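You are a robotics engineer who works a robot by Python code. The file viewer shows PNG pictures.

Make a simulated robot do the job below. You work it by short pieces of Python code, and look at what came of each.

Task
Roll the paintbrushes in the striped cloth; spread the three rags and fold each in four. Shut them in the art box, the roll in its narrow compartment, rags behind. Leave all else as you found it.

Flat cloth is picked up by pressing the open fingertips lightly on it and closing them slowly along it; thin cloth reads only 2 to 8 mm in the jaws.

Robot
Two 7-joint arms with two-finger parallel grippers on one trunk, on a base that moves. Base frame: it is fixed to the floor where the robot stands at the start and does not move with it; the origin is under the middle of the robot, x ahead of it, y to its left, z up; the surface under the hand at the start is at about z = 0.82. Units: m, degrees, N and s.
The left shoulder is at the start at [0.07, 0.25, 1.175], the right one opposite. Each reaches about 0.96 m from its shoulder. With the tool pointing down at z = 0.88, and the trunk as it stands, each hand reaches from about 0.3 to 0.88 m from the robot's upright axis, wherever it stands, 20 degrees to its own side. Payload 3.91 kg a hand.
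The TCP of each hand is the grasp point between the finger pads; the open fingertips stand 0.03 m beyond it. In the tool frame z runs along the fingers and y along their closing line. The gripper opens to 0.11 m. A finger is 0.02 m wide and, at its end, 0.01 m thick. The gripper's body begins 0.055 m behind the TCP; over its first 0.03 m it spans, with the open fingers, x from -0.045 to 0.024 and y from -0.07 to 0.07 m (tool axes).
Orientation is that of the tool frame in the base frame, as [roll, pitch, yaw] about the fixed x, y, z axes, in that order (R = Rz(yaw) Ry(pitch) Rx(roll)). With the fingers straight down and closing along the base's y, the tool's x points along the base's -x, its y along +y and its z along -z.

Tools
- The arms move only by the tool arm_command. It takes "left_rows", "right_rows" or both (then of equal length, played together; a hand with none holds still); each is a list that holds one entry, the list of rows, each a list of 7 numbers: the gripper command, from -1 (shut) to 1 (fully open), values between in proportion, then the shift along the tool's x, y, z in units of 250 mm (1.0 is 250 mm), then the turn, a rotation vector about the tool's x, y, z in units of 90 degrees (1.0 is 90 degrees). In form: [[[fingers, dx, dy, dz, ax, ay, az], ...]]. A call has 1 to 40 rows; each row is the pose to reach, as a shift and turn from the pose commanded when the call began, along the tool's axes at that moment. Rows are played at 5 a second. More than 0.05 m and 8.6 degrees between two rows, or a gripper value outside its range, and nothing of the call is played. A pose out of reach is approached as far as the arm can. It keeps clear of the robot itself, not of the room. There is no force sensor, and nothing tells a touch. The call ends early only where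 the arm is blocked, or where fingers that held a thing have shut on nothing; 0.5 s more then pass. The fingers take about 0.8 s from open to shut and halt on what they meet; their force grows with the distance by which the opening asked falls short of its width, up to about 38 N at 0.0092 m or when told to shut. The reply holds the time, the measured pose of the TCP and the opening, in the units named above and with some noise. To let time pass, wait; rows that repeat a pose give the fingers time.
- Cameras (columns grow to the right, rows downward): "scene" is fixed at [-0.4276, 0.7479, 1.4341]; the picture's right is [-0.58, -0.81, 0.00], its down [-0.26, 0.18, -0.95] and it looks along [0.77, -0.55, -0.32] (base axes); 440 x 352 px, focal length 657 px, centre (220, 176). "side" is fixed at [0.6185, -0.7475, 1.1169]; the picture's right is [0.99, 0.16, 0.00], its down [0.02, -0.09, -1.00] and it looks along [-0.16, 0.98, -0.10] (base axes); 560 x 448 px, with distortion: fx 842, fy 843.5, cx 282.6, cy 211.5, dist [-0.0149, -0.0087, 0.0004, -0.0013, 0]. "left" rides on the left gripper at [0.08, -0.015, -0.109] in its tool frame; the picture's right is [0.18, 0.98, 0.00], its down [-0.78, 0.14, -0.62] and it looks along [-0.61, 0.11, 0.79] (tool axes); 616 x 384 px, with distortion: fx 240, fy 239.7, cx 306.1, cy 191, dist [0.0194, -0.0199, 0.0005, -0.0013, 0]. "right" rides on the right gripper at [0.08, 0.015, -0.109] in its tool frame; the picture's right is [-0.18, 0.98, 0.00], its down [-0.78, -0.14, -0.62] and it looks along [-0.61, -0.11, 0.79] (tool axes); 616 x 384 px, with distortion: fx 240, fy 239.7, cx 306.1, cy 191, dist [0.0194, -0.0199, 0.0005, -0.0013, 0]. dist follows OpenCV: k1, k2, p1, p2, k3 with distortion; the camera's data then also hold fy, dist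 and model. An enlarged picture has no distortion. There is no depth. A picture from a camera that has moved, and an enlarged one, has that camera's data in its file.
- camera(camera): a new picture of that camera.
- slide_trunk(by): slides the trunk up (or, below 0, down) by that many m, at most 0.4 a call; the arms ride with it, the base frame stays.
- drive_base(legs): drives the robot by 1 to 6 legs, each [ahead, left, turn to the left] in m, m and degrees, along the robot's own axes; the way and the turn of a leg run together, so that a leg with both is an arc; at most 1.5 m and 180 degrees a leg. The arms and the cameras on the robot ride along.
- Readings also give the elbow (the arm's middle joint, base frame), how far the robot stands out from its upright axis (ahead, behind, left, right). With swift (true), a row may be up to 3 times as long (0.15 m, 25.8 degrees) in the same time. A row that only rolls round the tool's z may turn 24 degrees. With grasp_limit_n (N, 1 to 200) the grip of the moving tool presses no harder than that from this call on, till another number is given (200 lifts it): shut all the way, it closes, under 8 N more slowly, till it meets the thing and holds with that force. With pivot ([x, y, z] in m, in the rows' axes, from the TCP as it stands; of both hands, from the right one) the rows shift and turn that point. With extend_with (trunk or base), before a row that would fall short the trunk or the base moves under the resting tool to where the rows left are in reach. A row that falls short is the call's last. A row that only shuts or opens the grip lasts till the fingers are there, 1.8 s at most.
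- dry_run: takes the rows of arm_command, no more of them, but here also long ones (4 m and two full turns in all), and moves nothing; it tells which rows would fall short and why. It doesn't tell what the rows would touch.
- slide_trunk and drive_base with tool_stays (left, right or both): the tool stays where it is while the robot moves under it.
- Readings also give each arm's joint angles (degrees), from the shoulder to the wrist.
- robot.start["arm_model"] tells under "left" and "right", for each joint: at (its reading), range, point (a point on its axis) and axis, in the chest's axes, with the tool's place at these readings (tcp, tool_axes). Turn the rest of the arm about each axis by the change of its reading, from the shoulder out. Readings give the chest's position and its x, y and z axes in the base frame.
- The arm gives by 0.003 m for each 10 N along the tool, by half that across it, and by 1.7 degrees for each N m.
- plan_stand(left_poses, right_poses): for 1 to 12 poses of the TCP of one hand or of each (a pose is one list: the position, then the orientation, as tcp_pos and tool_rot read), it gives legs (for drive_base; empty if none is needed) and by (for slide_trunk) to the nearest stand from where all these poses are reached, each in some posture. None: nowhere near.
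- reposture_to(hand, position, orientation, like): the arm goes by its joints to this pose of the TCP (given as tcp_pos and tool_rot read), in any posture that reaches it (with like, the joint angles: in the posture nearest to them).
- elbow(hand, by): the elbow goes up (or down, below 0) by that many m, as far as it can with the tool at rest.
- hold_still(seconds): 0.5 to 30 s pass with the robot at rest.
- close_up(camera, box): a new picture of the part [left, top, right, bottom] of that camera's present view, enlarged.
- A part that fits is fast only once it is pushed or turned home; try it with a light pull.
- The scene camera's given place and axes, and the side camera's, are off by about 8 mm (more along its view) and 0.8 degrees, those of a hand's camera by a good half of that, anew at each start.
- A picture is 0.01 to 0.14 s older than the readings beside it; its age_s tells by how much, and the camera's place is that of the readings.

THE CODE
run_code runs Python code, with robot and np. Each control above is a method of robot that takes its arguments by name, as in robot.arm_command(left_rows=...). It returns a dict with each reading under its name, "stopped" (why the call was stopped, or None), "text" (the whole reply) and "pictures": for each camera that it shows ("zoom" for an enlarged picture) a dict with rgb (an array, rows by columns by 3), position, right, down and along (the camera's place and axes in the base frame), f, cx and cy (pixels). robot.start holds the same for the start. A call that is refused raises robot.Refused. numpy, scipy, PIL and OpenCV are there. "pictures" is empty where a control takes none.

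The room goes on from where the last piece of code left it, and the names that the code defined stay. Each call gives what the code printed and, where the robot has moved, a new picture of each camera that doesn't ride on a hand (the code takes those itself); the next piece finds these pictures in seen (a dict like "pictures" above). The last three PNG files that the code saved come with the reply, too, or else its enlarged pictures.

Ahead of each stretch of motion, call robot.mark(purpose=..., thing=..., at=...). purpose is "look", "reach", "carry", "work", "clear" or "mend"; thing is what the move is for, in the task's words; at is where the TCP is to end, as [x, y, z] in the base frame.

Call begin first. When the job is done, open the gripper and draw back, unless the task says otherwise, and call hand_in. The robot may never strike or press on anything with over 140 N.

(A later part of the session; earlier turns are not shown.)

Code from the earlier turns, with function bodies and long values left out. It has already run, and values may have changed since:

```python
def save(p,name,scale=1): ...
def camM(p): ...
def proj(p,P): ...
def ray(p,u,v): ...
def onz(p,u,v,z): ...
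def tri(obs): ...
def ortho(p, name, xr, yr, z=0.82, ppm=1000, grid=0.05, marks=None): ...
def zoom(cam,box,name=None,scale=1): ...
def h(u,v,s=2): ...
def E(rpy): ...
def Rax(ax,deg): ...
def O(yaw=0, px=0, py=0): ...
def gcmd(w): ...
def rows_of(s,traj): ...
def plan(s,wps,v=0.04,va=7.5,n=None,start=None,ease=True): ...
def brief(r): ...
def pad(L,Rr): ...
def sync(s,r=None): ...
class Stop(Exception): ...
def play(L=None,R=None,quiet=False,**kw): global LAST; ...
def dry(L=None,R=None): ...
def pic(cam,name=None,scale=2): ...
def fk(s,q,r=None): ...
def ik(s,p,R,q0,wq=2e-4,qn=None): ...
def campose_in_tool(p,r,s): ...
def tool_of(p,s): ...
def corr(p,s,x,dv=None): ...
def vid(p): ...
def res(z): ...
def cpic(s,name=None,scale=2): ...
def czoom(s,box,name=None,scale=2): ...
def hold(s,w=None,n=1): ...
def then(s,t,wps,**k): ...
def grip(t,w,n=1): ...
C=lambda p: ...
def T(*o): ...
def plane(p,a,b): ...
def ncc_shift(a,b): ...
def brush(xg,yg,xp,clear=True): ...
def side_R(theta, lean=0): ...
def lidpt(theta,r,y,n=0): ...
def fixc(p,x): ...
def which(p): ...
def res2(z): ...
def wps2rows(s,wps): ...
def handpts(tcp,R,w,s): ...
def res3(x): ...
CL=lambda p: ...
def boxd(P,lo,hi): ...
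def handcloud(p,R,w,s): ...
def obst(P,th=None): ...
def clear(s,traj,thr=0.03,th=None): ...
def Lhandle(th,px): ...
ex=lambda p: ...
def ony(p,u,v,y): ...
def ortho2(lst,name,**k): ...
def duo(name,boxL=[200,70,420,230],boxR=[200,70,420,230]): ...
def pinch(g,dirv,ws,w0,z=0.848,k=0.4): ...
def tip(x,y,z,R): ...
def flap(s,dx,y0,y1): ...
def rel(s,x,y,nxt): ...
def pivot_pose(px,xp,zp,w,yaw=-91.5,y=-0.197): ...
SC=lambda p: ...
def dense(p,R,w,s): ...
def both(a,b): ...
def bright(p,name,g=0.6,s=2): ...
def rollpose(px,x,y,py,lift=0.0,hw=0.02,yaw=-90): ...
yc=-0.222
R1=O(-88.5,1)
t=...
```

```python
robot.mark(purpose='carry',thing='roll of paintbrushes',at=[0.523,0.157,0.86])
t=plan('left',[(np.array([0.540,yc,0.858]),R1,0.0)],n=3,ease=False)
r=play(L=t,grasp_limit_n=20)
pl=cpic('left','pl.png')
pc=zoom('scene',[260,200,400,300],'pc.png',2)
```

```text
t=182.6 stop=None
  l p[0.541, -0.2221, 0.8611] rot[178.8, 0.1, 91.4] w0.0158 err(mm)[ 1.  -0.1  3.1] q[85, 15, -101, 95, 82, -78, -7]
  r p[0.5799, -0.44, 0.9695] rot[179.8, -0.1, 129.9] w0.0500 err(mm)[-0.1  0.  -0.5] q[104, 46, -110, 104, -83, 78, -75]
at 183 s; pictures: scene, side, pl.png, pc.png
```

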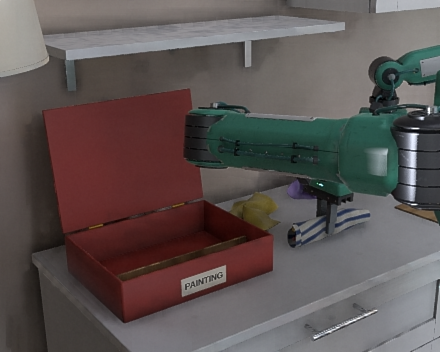

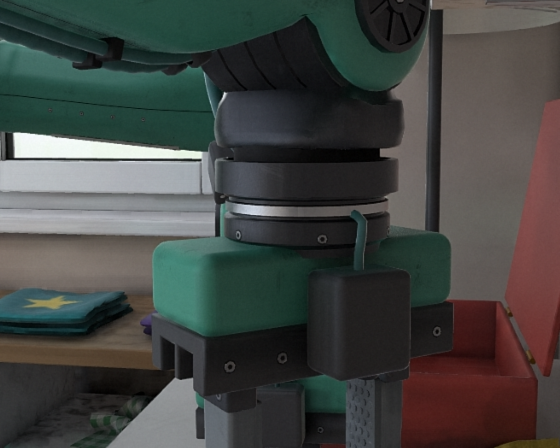

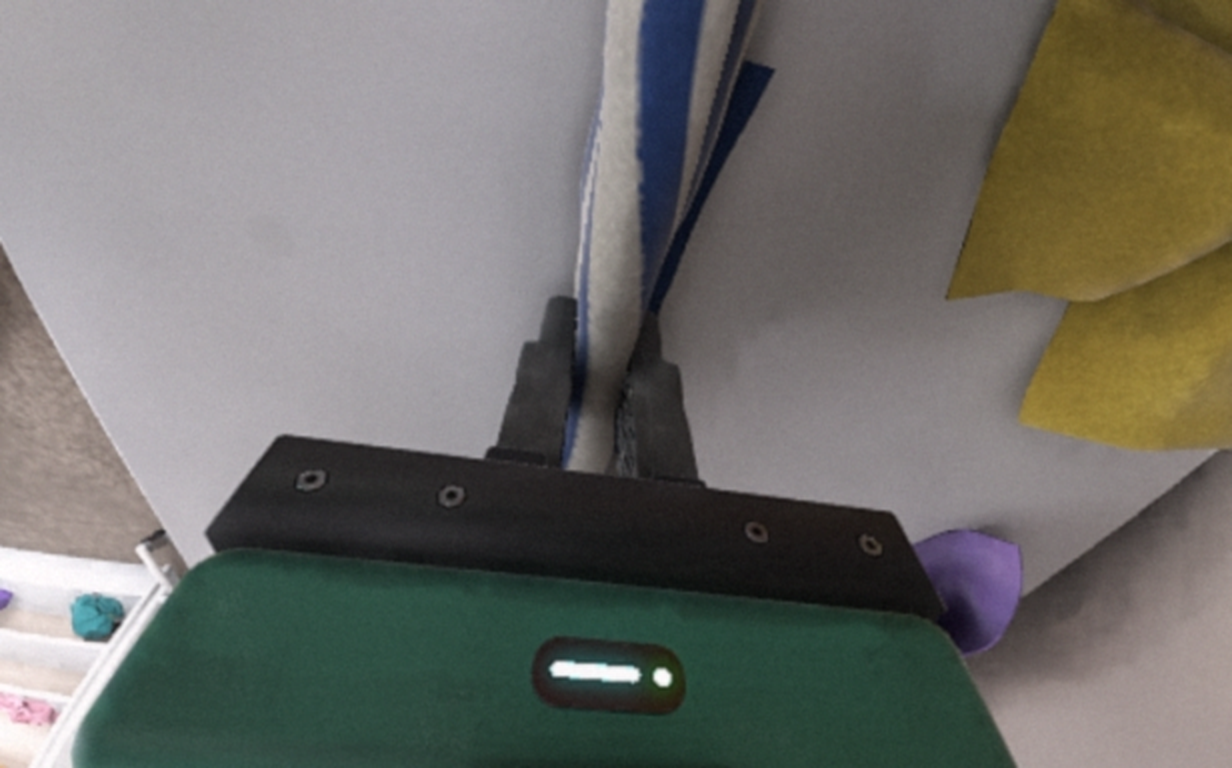

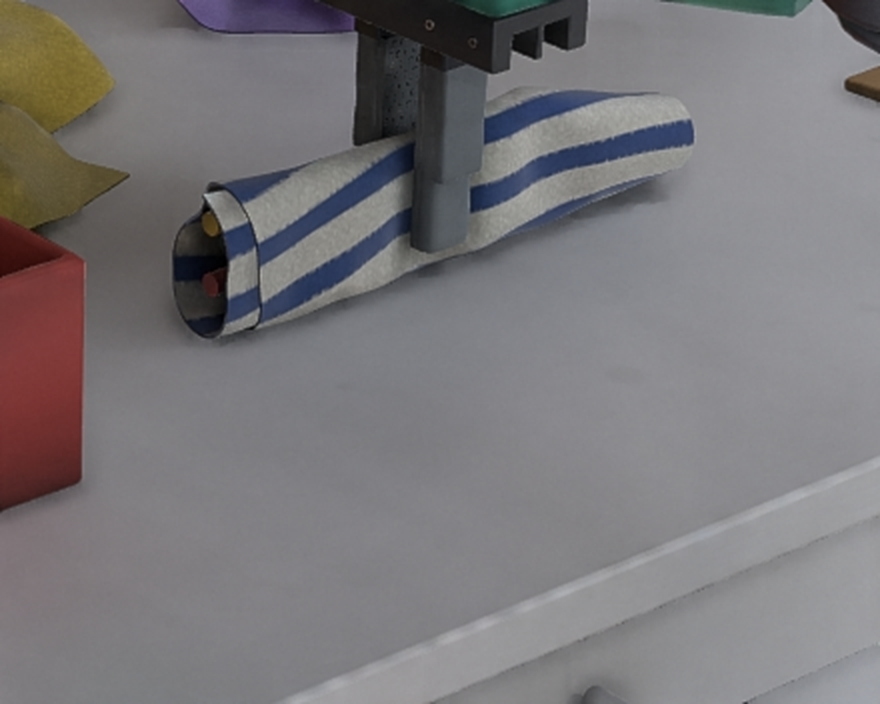

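```python
t=plan('left',[(np.array([0.540,yc,0.868]),R1,0.0)],n=2,ease=False)
t=then('left',t,[(np.array([0.538,yc,0.915]),R1,0.0)],v=0.015)
r=play(L=t,grasp_limit_n=20)
pl=cpic('left','pl.png')
pc=zoom('scene',[250,180,400,290],'pc.png',2)
```

```text
t=184.9 stop=None
  l p[0.5389, -0.2217, 0.9147] rot[178.9, 0.0, 91.5] w0.0152 err(mm)[ 0.9  0.3 -0.3] q[89, 16, -98, 98, 86, -82, -6]
  r p[0.5801, -0.44, 0.9696] rot[179.8, -0.1, 129.9] w0.0500 err(mm)[ 0.1  0.  -0.4] q[104, 46, -110, 104, -83, 78, -74]
at 185 s; pictures: scene, side, pl.png, pc.png
```

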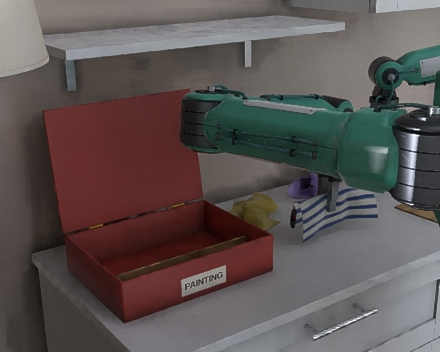

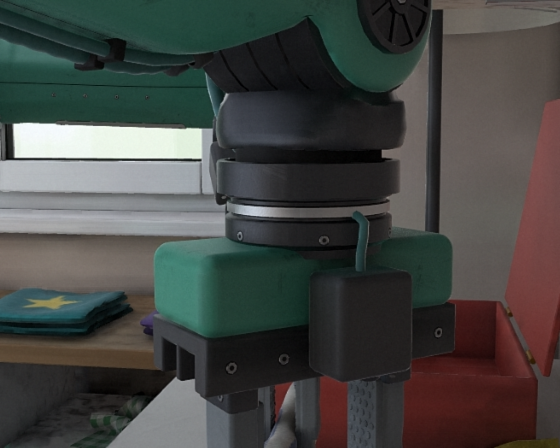

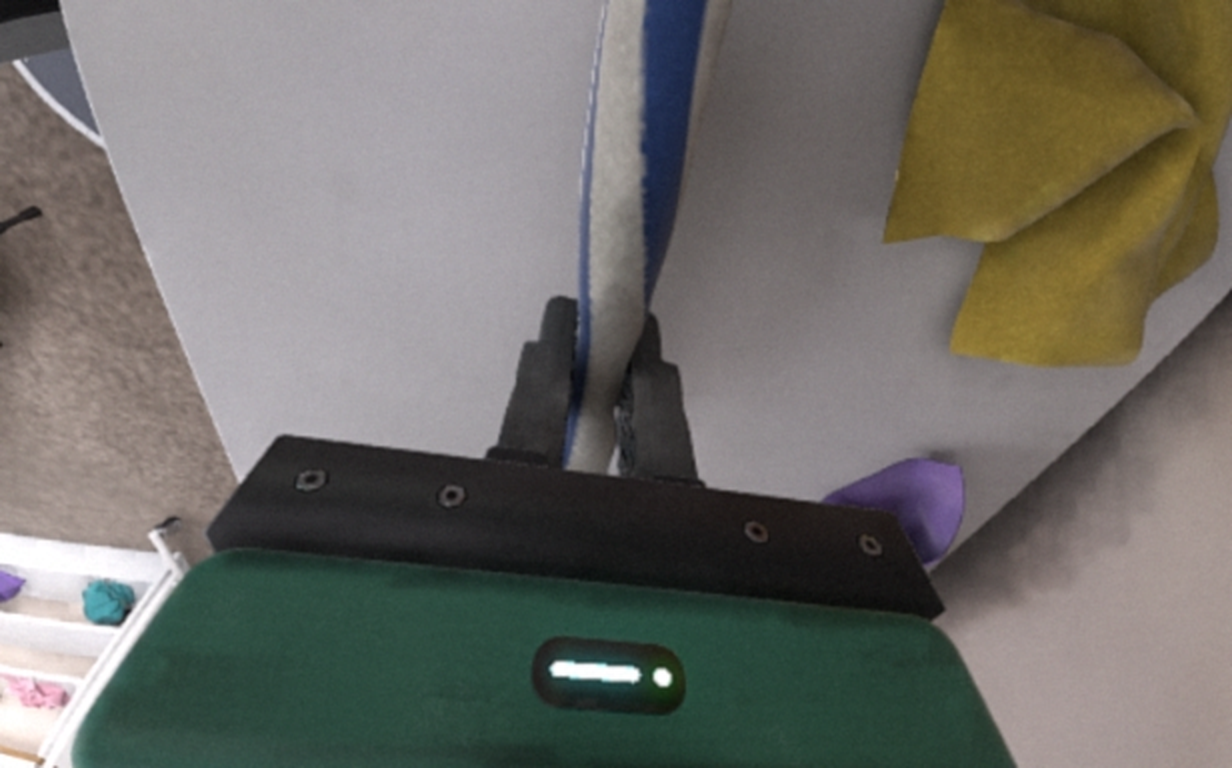

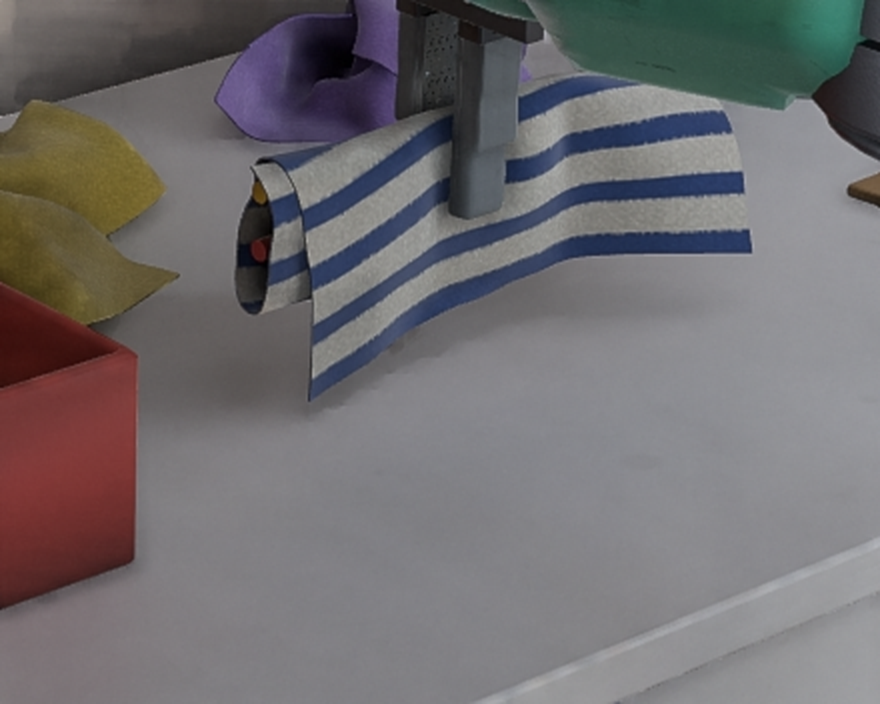

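```python
P=SC(pc)
def onx(p,u,v,x):
    a=onz(p,u,v,0.0);o=np.array(p['position']);d=a-o;return o+d*(x-o[0])/d[0]
for nm,(u,v),x in [('roll bottom L',(252,315),0.542),('roll top L',(262,160),0.542),('tail corner L',(310,401),0.531),('tail corner R',(752,252),0.53),('tail mid',(470,285),0.53),('tail mid2',(575,257),0.53),('tip',(470,218),0.521),('top mid',(450,108),0.54)]:
    print(nm,onx(P,*h(u,v),x).round(3))
pr=cpic('right','pr.png')
```

```text
roll bottom L [ 0.542 -0.13   0.861]
roll top L [ 0.542 -0.133  0.922]
tail corner L [ 0.531 -0.15   0.825]
tail corner R [ 0.53  -0.39   0.825]
tail mid [ 0.53  -0.23   0.852]
tail mid2 [ 0.53  -0.287  0.849]
tip [ 0.521 -0.219  0.885]
top mid [ 0.54  -0.225  0.922]
at 185 s; pictures: pr.png
```

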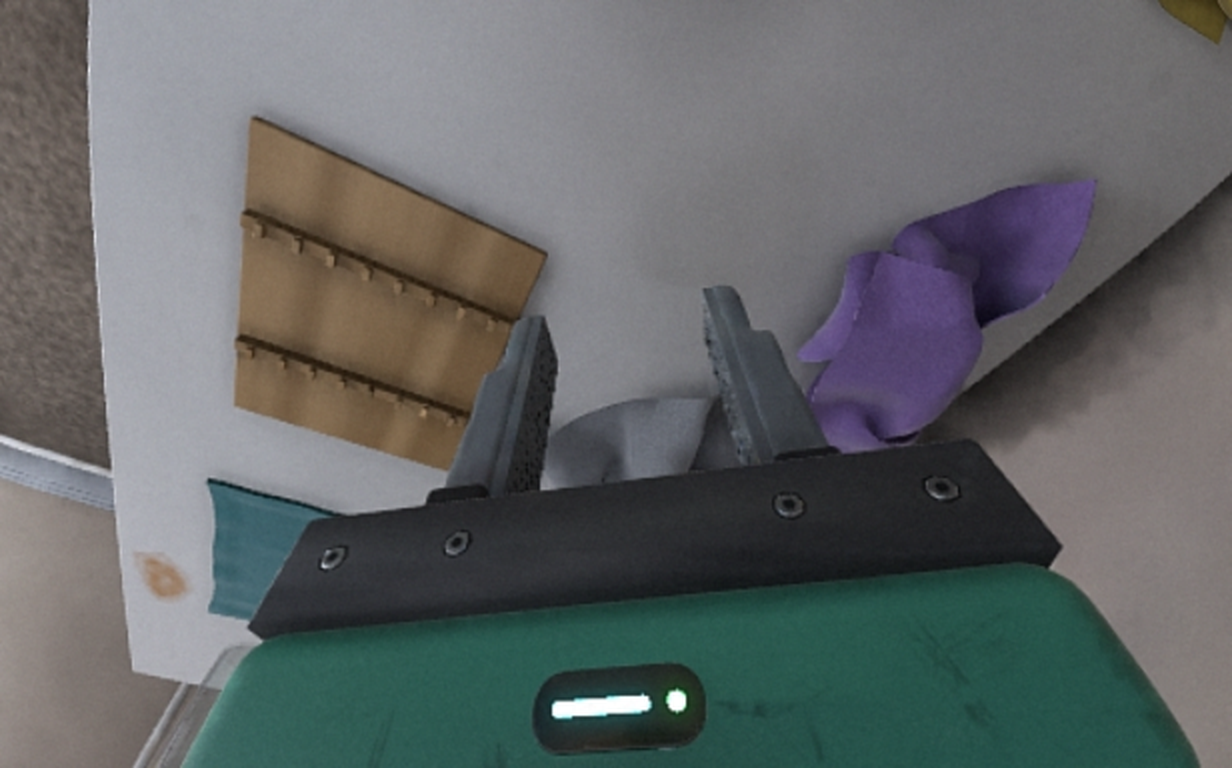

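```python
R0=O(-90,0)
wp=[(np.array([0.540,-0.195,0.975]),R1,0),(np.array([0.545,-0.12,0.997]),R0,0),(np.array([0.555,0.06,0.997]),R0,0),(np.array([0.572,0.135,0.990]),O(-90,5),0),
    (np.array([0.612,0.157,0.955]),O(-90,8),0),(np.array([0.618,0.157,0.925]),O(-90,8),0)]
t1=plan('left',wp,v=0.032)
clear('left',t1,0.04)
dry(L=t1)
wp2=[(tip(0.60,0.157,0.879,O(-90,6)),O(-90,6),0),(tip(0.566,0.157,0.878,O(-90,3)),O(-90,3),0),(tip(0.545,0.157,0.874,O(-90,0)),O(-90,0),0),(tip(0.528,0.157,0.858,O(-90,-7)),O(-90,-7),0),(tip(0.514,0.157,0.839,O(-90,-17)),O(-90,-17),0)]
t2=plan('left',wp2,v=0.013,va=4,start=t1[-1])
clear('left',t2,0.04)
dry(L=t1+t2)
```

```text
left n=17 {'fing-box': (-0.004, 16), 'wrist-shelf': (0.033, 10)}
every row is in reach
left n=12 {'fing-table': (0.02, 11), 'fing-box': (-0.049, 9), 'body-box': (0.001, 11)}
every row is in reach
at 185 s; pictures: scene, side
```

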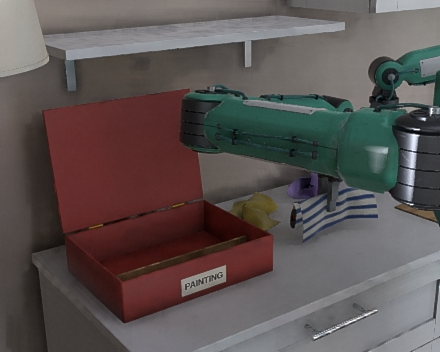

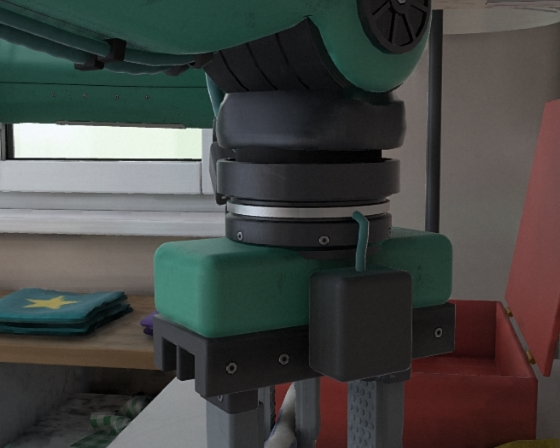

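```python
robot.mark(purpose='carry',thing='roll of paintbrushes',at=[0.523,0.157,0.867])
r=play(L=t1,grasp_limit_n=20)
pl=cpic('left','pl.png')
pc=zoom('scene',[90,170,290,330],'pc.png',2)
```

```text
t=189.7 stop=None
  l p[0.6182, 0.1573, 0.9254] rot[172.1, -0.2, 89.9] w0.0152 err(mm)[0.2 0.3 0.4] q[89, 59, -97, 99, 82, -76, -48]
  r p[0.5803, -0.4386, 0.9698] rot[179.9, 0.0, 129.9] w0.0500 err(mm)[ 0.3  1.4 -0.2] q[104, 46, -110, 104, -83, 78, -75]
at 190 s; pictures: scene, side, pl.png, pc.png
```

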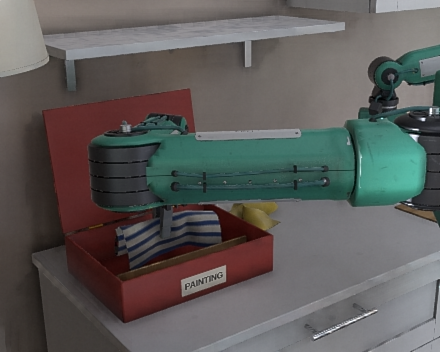

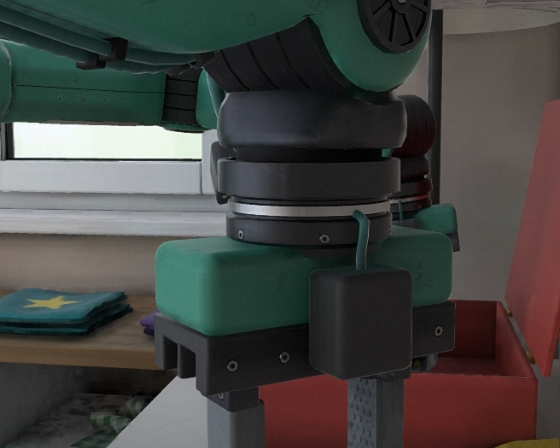

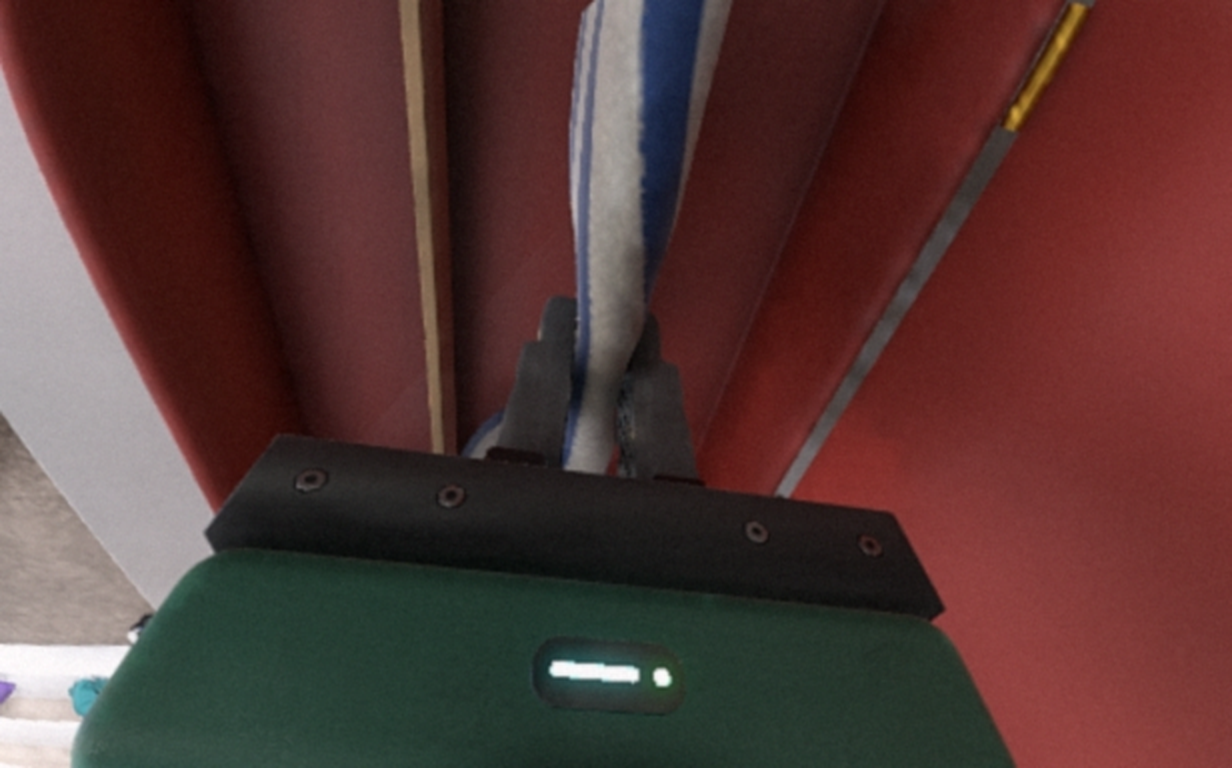

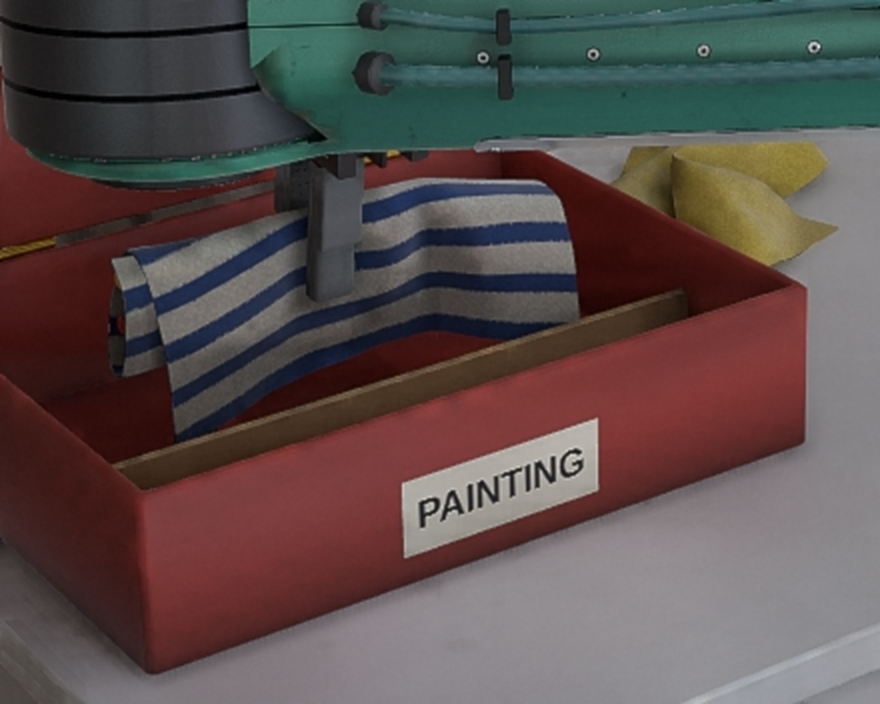

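```python
wp2=[(tip(0.60,0.157,0.883,O(-90,7)),O(-90,7),0),(tip(0.566,0.157,0.882,O(-90,3)),O(-90,3),0),(tip(0.547,0.157,0.879,O(-90,0)),O(-90,0),0),(tip(0.538,0.157,0.868,O(-90,-3)),O(-90,-3),0)]
t2=plan('left',wp2,v=0.013,va=4)
r=play(L=t2,grasp_limit_n=20)
pl=cpic('left','pl.png')
pc=zoom('scene',[90,170,290,330],'pc.png',2)
```

```text
t=191.9 stop=None
  l p[0.54, 0.1578, 0.8981] rot[-176.8, -0.2, 90.0] w0.0152 err(mm)[0.4 0.8 0.1] q[87, 63, -99, 106, 88, -82, -46]
  r p[0.5806, -0.4383, 0.9696] rot[179.9, 0.0, 129.9] w0.0500 err(mm)[ 0.6  1.7 -0.4] q[104, 46, -110, 104, -83, 78, -75]
at 193 s; pictures: scene, side, pl.png, pc.png
```

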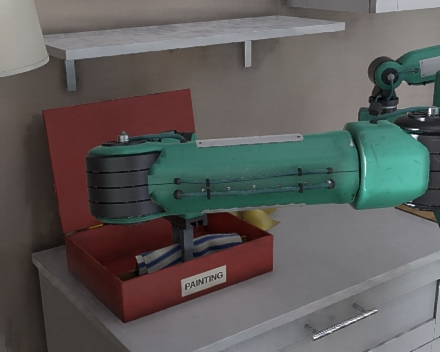

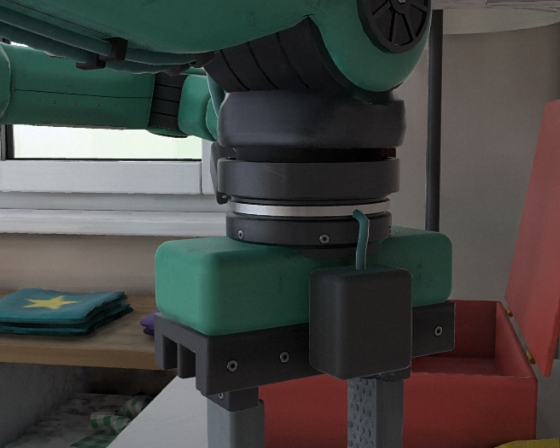

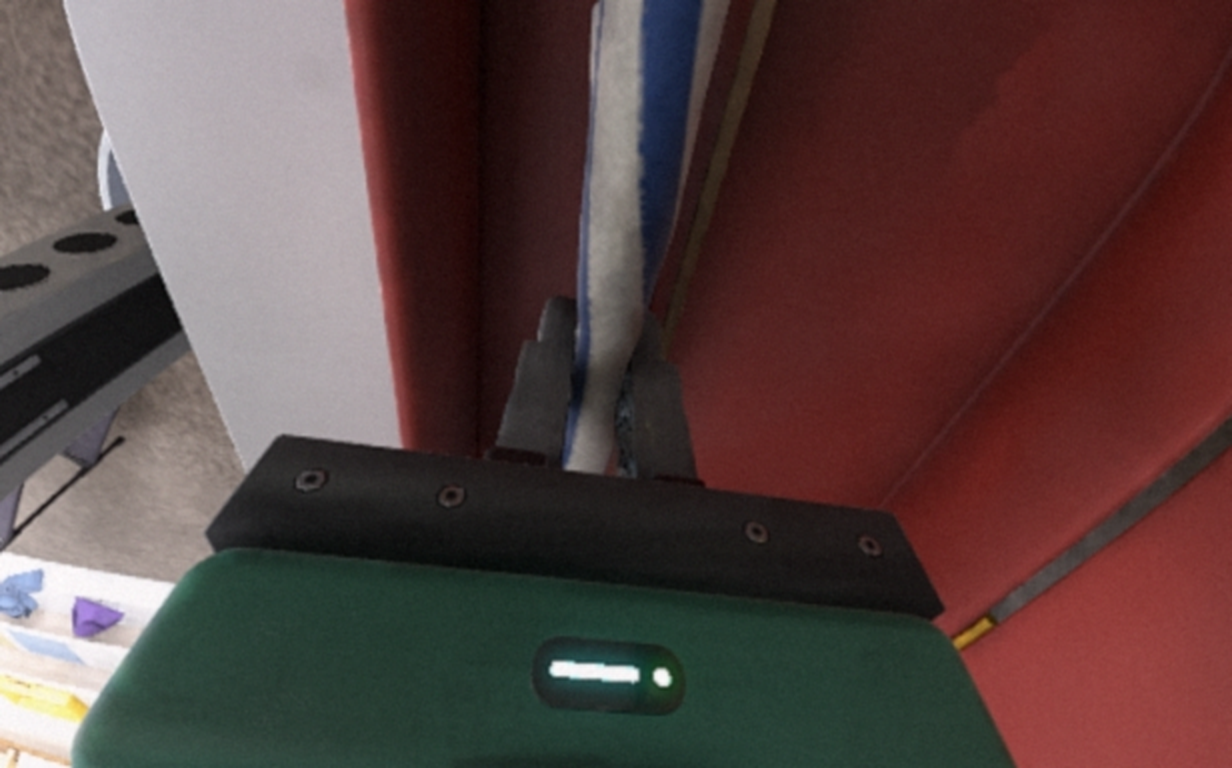

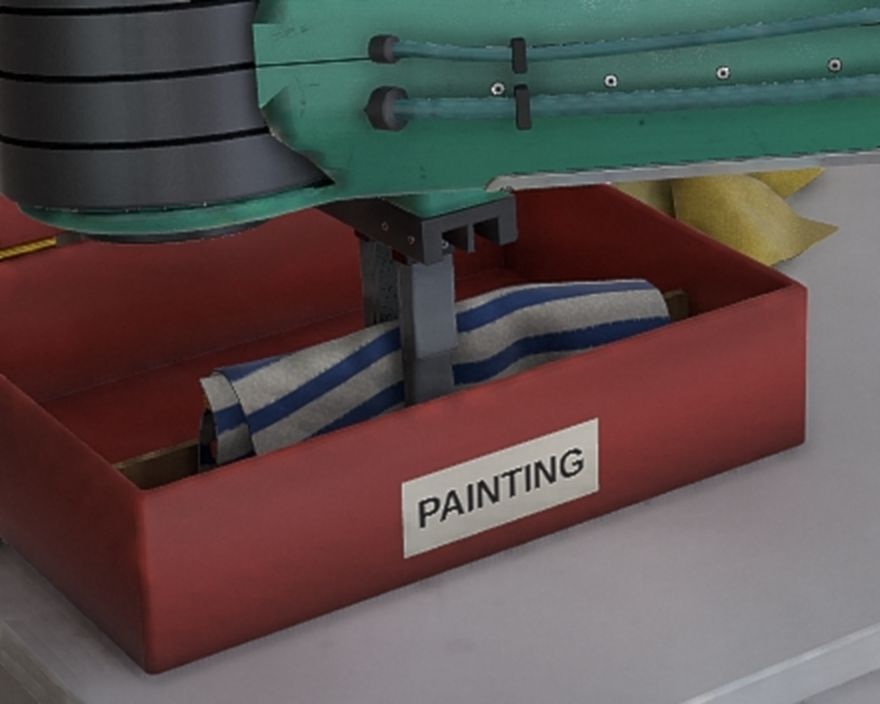

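```python
z1=czoom('left',[200,0,420,250],None)
bright(z1,'z1.png',1.8)
z2=zoom('scene',[125,235,175,285],None)
bright(z2,'z2.png',1.6)
```

```text
at 193 s; pictures: z1.png, z2.png
```

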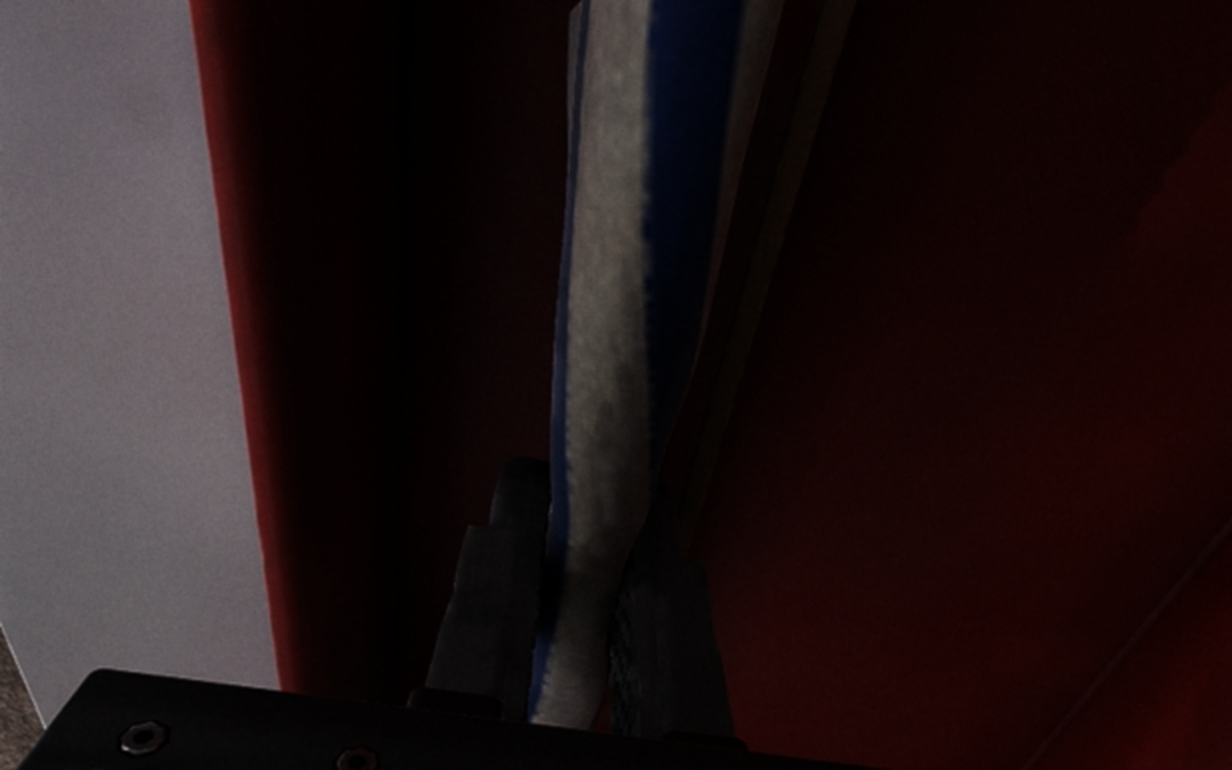

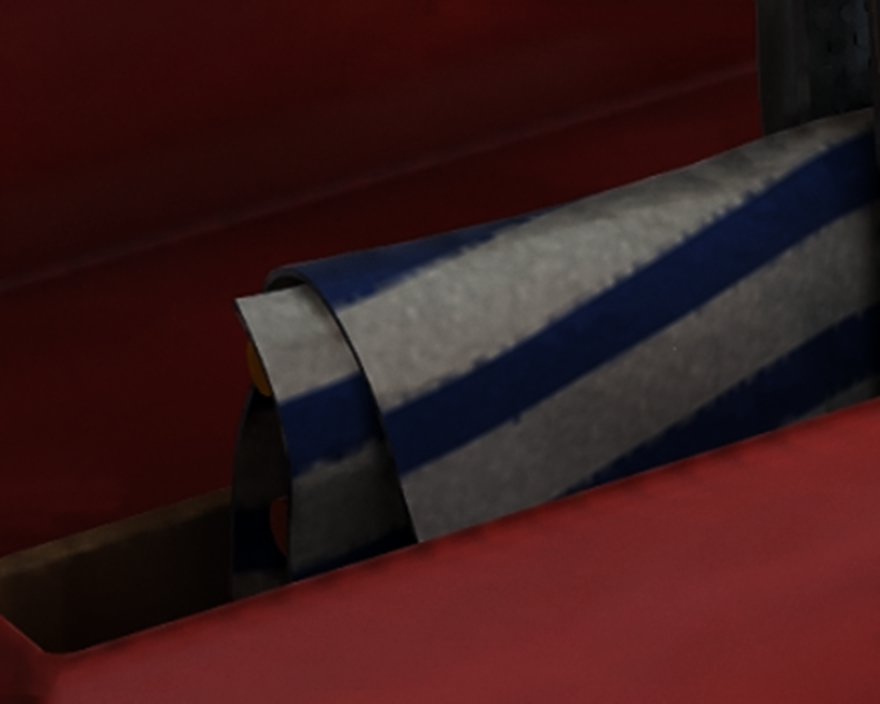

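```python
for nm,(u,v),z in [('front floor edge',(481,100),0.825),('front floor edge',(478,400),0.825),('front wall top outer',(352,100),0.899),('front top',(395,400),0.899),('div',(745,70),0.861),('div',(675,320),0.861)]:
    print(nm,onz(pl,*h(u,v),z).round(4))
wp2=[(tip(0.526,0.157,0.860,O(-90,-7)),O(-90,-7),0),(tip(0.517,0.157,0.849,O(-90,-13)),O(-90,-13),0),(tip(0.512,0.157,0.839,O(-90,-18)),O(-90,-18),0)]
t2=plan('left',wp2,v=0.011,va=4)
r=play(L=t2,grasp_limit_n=20)
pl=cpic('left');bright(pl,'pl.png',0.7)
pc=zoom('scene',[90,170,290,330],'pc.png',2)
```

```text
front floor edge [0.4855 0.2095 0.825 ]
front floor edge [0.4859 0.0738 0.825 ]
front wall top outer [0.4794 0.2183 0.899 ]
front top [0.4804 0.1362 0.899 ]
div [0.5625 0.2363 0.861 ]
div [0.5643 0.1614 0.861 ]
t=194.1 stop=None
  l p[0.522, 0.1571, 0.8704] rot[-162.3, -0.2, 90.0] w0.0152 err(mm)[0.7 0.1 2.9] q[86, 58, -102, 99, 97, -88, -50]
  r p[0.58, -0.4389, 0.9698] rot[179.8, 0.0, 129.9] w0.0500 err(mm)[ 0.   1.1 -0.2] q[104, 46, -110, 104, -83, 78, -75]
at 194 s; pictures: scene, side, pl.png, pc.png
```

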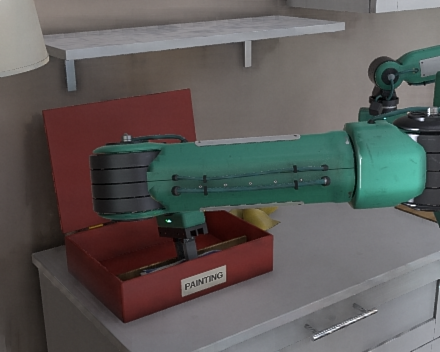

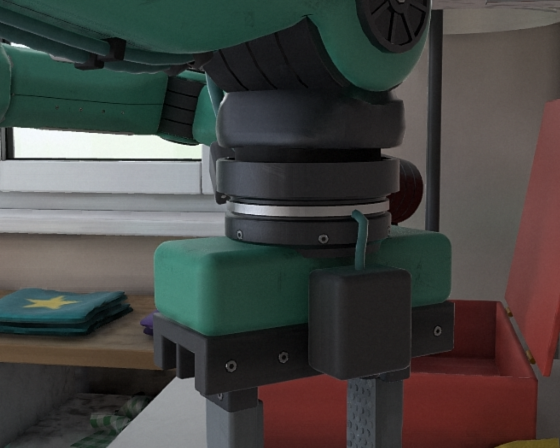

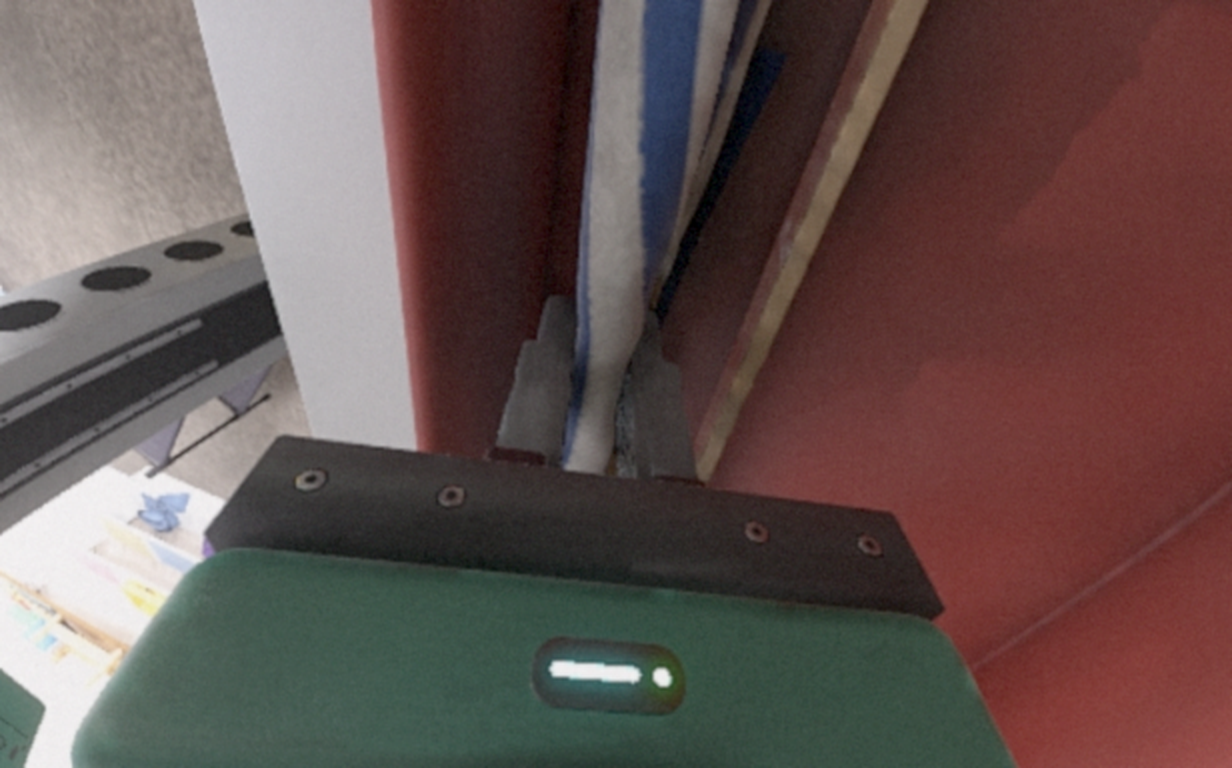

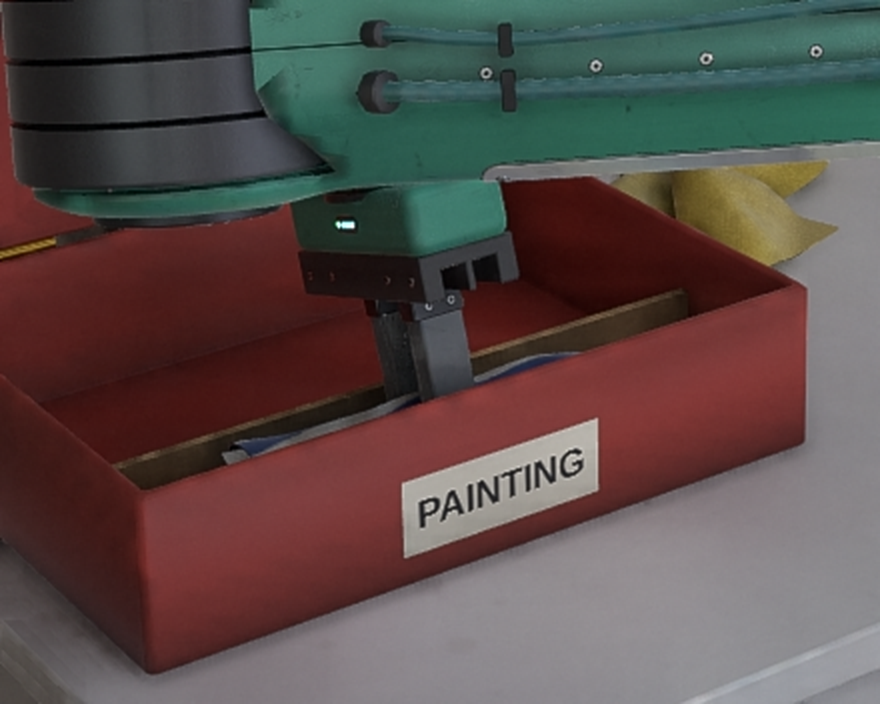

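```python
robot.mark(purpose='clear',thing='roll of paintbrushes',at=[0.55,0.157,0.95])
Rr=O(-90,-18)
t=[(tip(0.5135,0.157,0.8405,Rr),Rr,0.019),(tip(0.5155,0.157,0.841,Rr),Rr,0.024),(tip(0.5175,0.157,0.842,Rr),Rr,0.029),(tip(0.5195,0.157,0.845,Rr),Rr,0.030)]
r=play(L=t)
pl=cpic('left');bright(pl,'pl.png',0.7)
```

```text
t=195.3 stop=None
  l p[0.5293, 0.1571, 0.8737] rot[-162.1, -0.1, 90.0] w0.0289 err(mm)[0.5 0.1 0.2] q[86, 58, -102, 98, 97, -89, -50]
  r p[0.5804, -0.4386, 0.9698] rot[179.9, 0.0, 129.9] w0.0500 err(mm)[ 0.4  1.4 -0.2] q[104, 46, -110, 104, -83, 78, -75]
at 196 s; pictures: scene, side, pl.png
```

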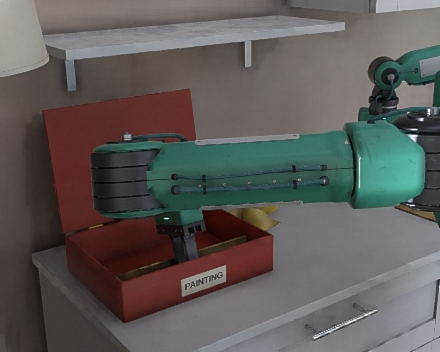

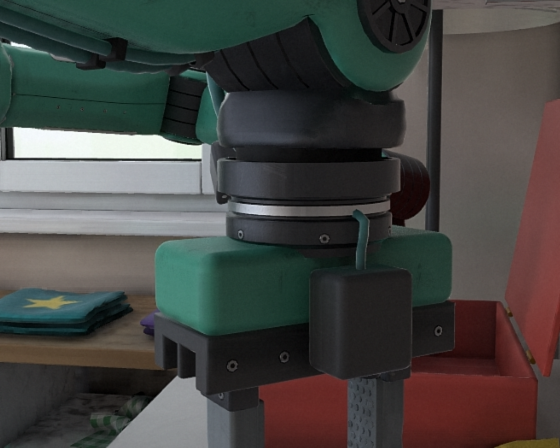

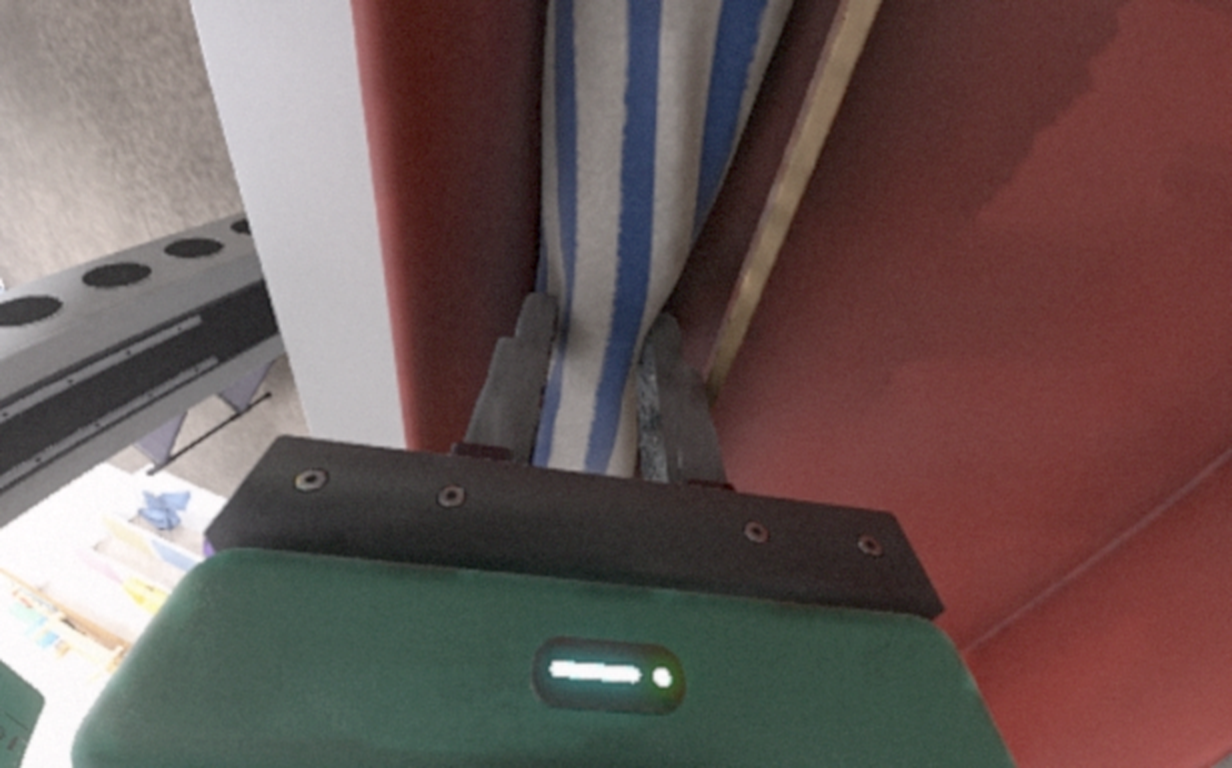

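```python
Rr=O(-90,-18)
tl=plan('left',[(tip(0.523,0.157,0.856,Rr),Rr,0.036),(tip(0.530,0.157,0.878,O(-90,-14)),O(-90,-14),0.038)],v=0.012,ease=False)
tl=then('left',tl,[(np.array([0.535,0.16,0.975]),O(-90,0),0.038)],v=0.03)
clear('left',tl,0.01)
r=play(L=tl,quiet=True)
pl=cpic('left');bright(pl,'pl.png',0.7)
robot.mark(purpose='reach',thing='yellow rag',at=[0.662,-0.175,0.85])
tr=plan('right',[(np.array([0.62,-0.28,0.965]),O(-78),0.04),(np.array([0.655,-0.165,0.935]),O(-98),0.036)],v=0.04)
clear('right',tr,0.04)
r=play(R=tr)
pr=cpic('right');bright(pr,'pr.png',0.7)
```

```text
left n=7 {'fing-box': (-0.049, 0)}
right n=9 {}
t=200.0 stop=None
  l p[0.5352, 0.1601, 0.9752] rot[-179.9, 0.0, 90.0] w0.0369 err(mm)[0.2 0.1 0.2] q[95, 66, -97, 110, 91, -87, -45]
  r p[0.6548, -0.1634, 0.935] rot[-179.8, -0.2, 81.8] w0.0372 err(mm)[-0.2  1.6  0. ] q[97, 6, -108, 71, -77, 76, -19]
at 200 s; pictures: scene, side, pl.png, pr.png
```

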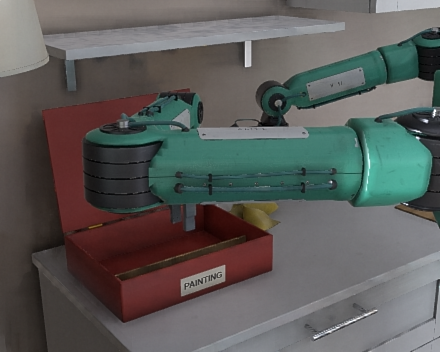

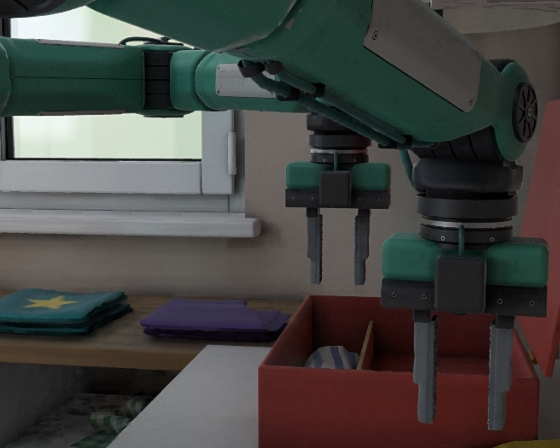

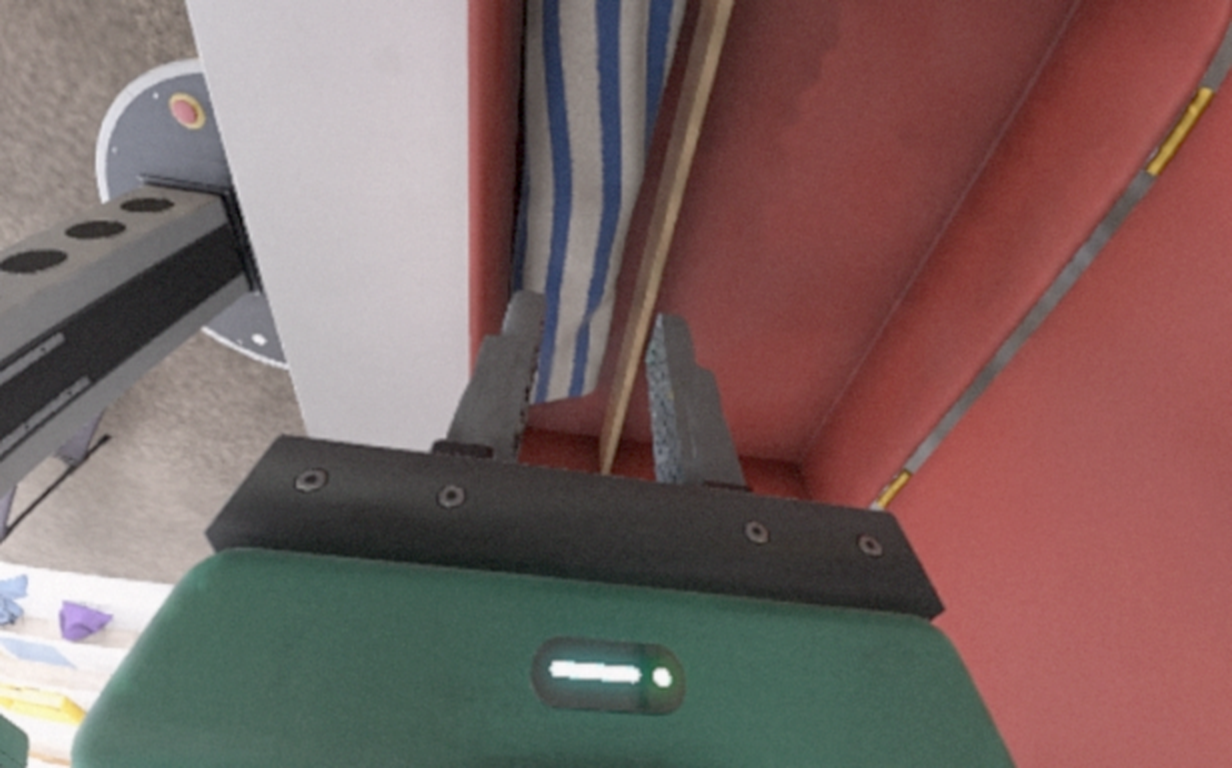

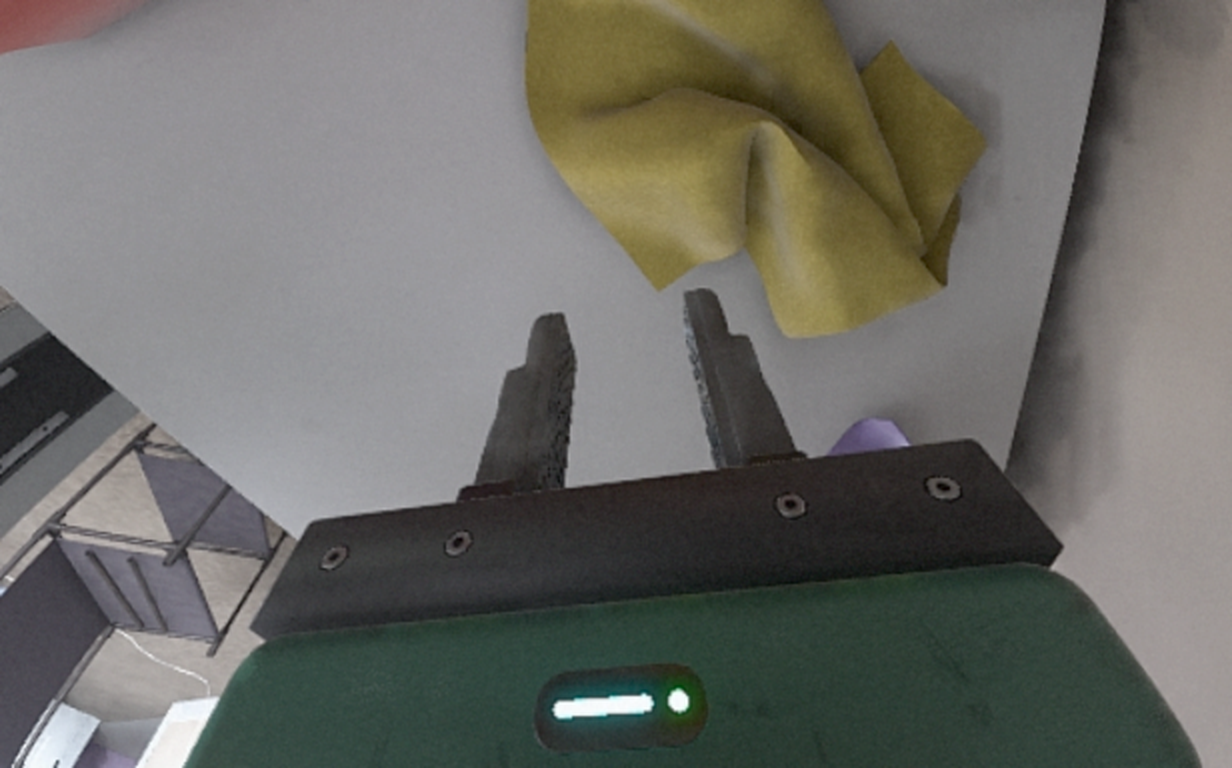

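```python
z1=czoom('right',[230,0,520,185],None);bright(z1,'z1.png',0.7)
z2=zoom('side',[290,320,390,400],None);bright(z2,'z2.png',0.6)
for nm,(u,v) in [('A',(660,291)),('hem',(600,222)),('hem2',(535,130)),('hem3',(527,10)),('side',(700,262)),('side2',(745,250)),('C',(787,337)),('D',(891,41)),('D2',(987,146)),('E',(946,285))]:
    print(nm,onz(pr,*h(u,v),0.821).round(4))
ortho(pr,'o.png',(0.60,0.86),(-0.30,-0.03),0.821,3000,0.02)
```

```text
A [ 0.6647 -0.1964  0.821 ]
hem [ 0.6475 -0.1534  0.821 ]
hem2 [ 0.6347 -0.1088  0.821 ]
hem3 [ 0.6482 -0.0718  0.821 ]
side [ 0.6874 -0.1874  0.821 ]
side2 [ 0.7092 -0.1883  0.821 ]
C [ 0.7231 -0.245   0.821 ]
D [ 0.7744 -0.1233  0.821 ]
D2 [ 0.8136 -0.1745  0.821 ]
E [ 0.8022 -0.2387  0.821 ]
at 200 s; pictures: z1.png, z2.png, o.png
```

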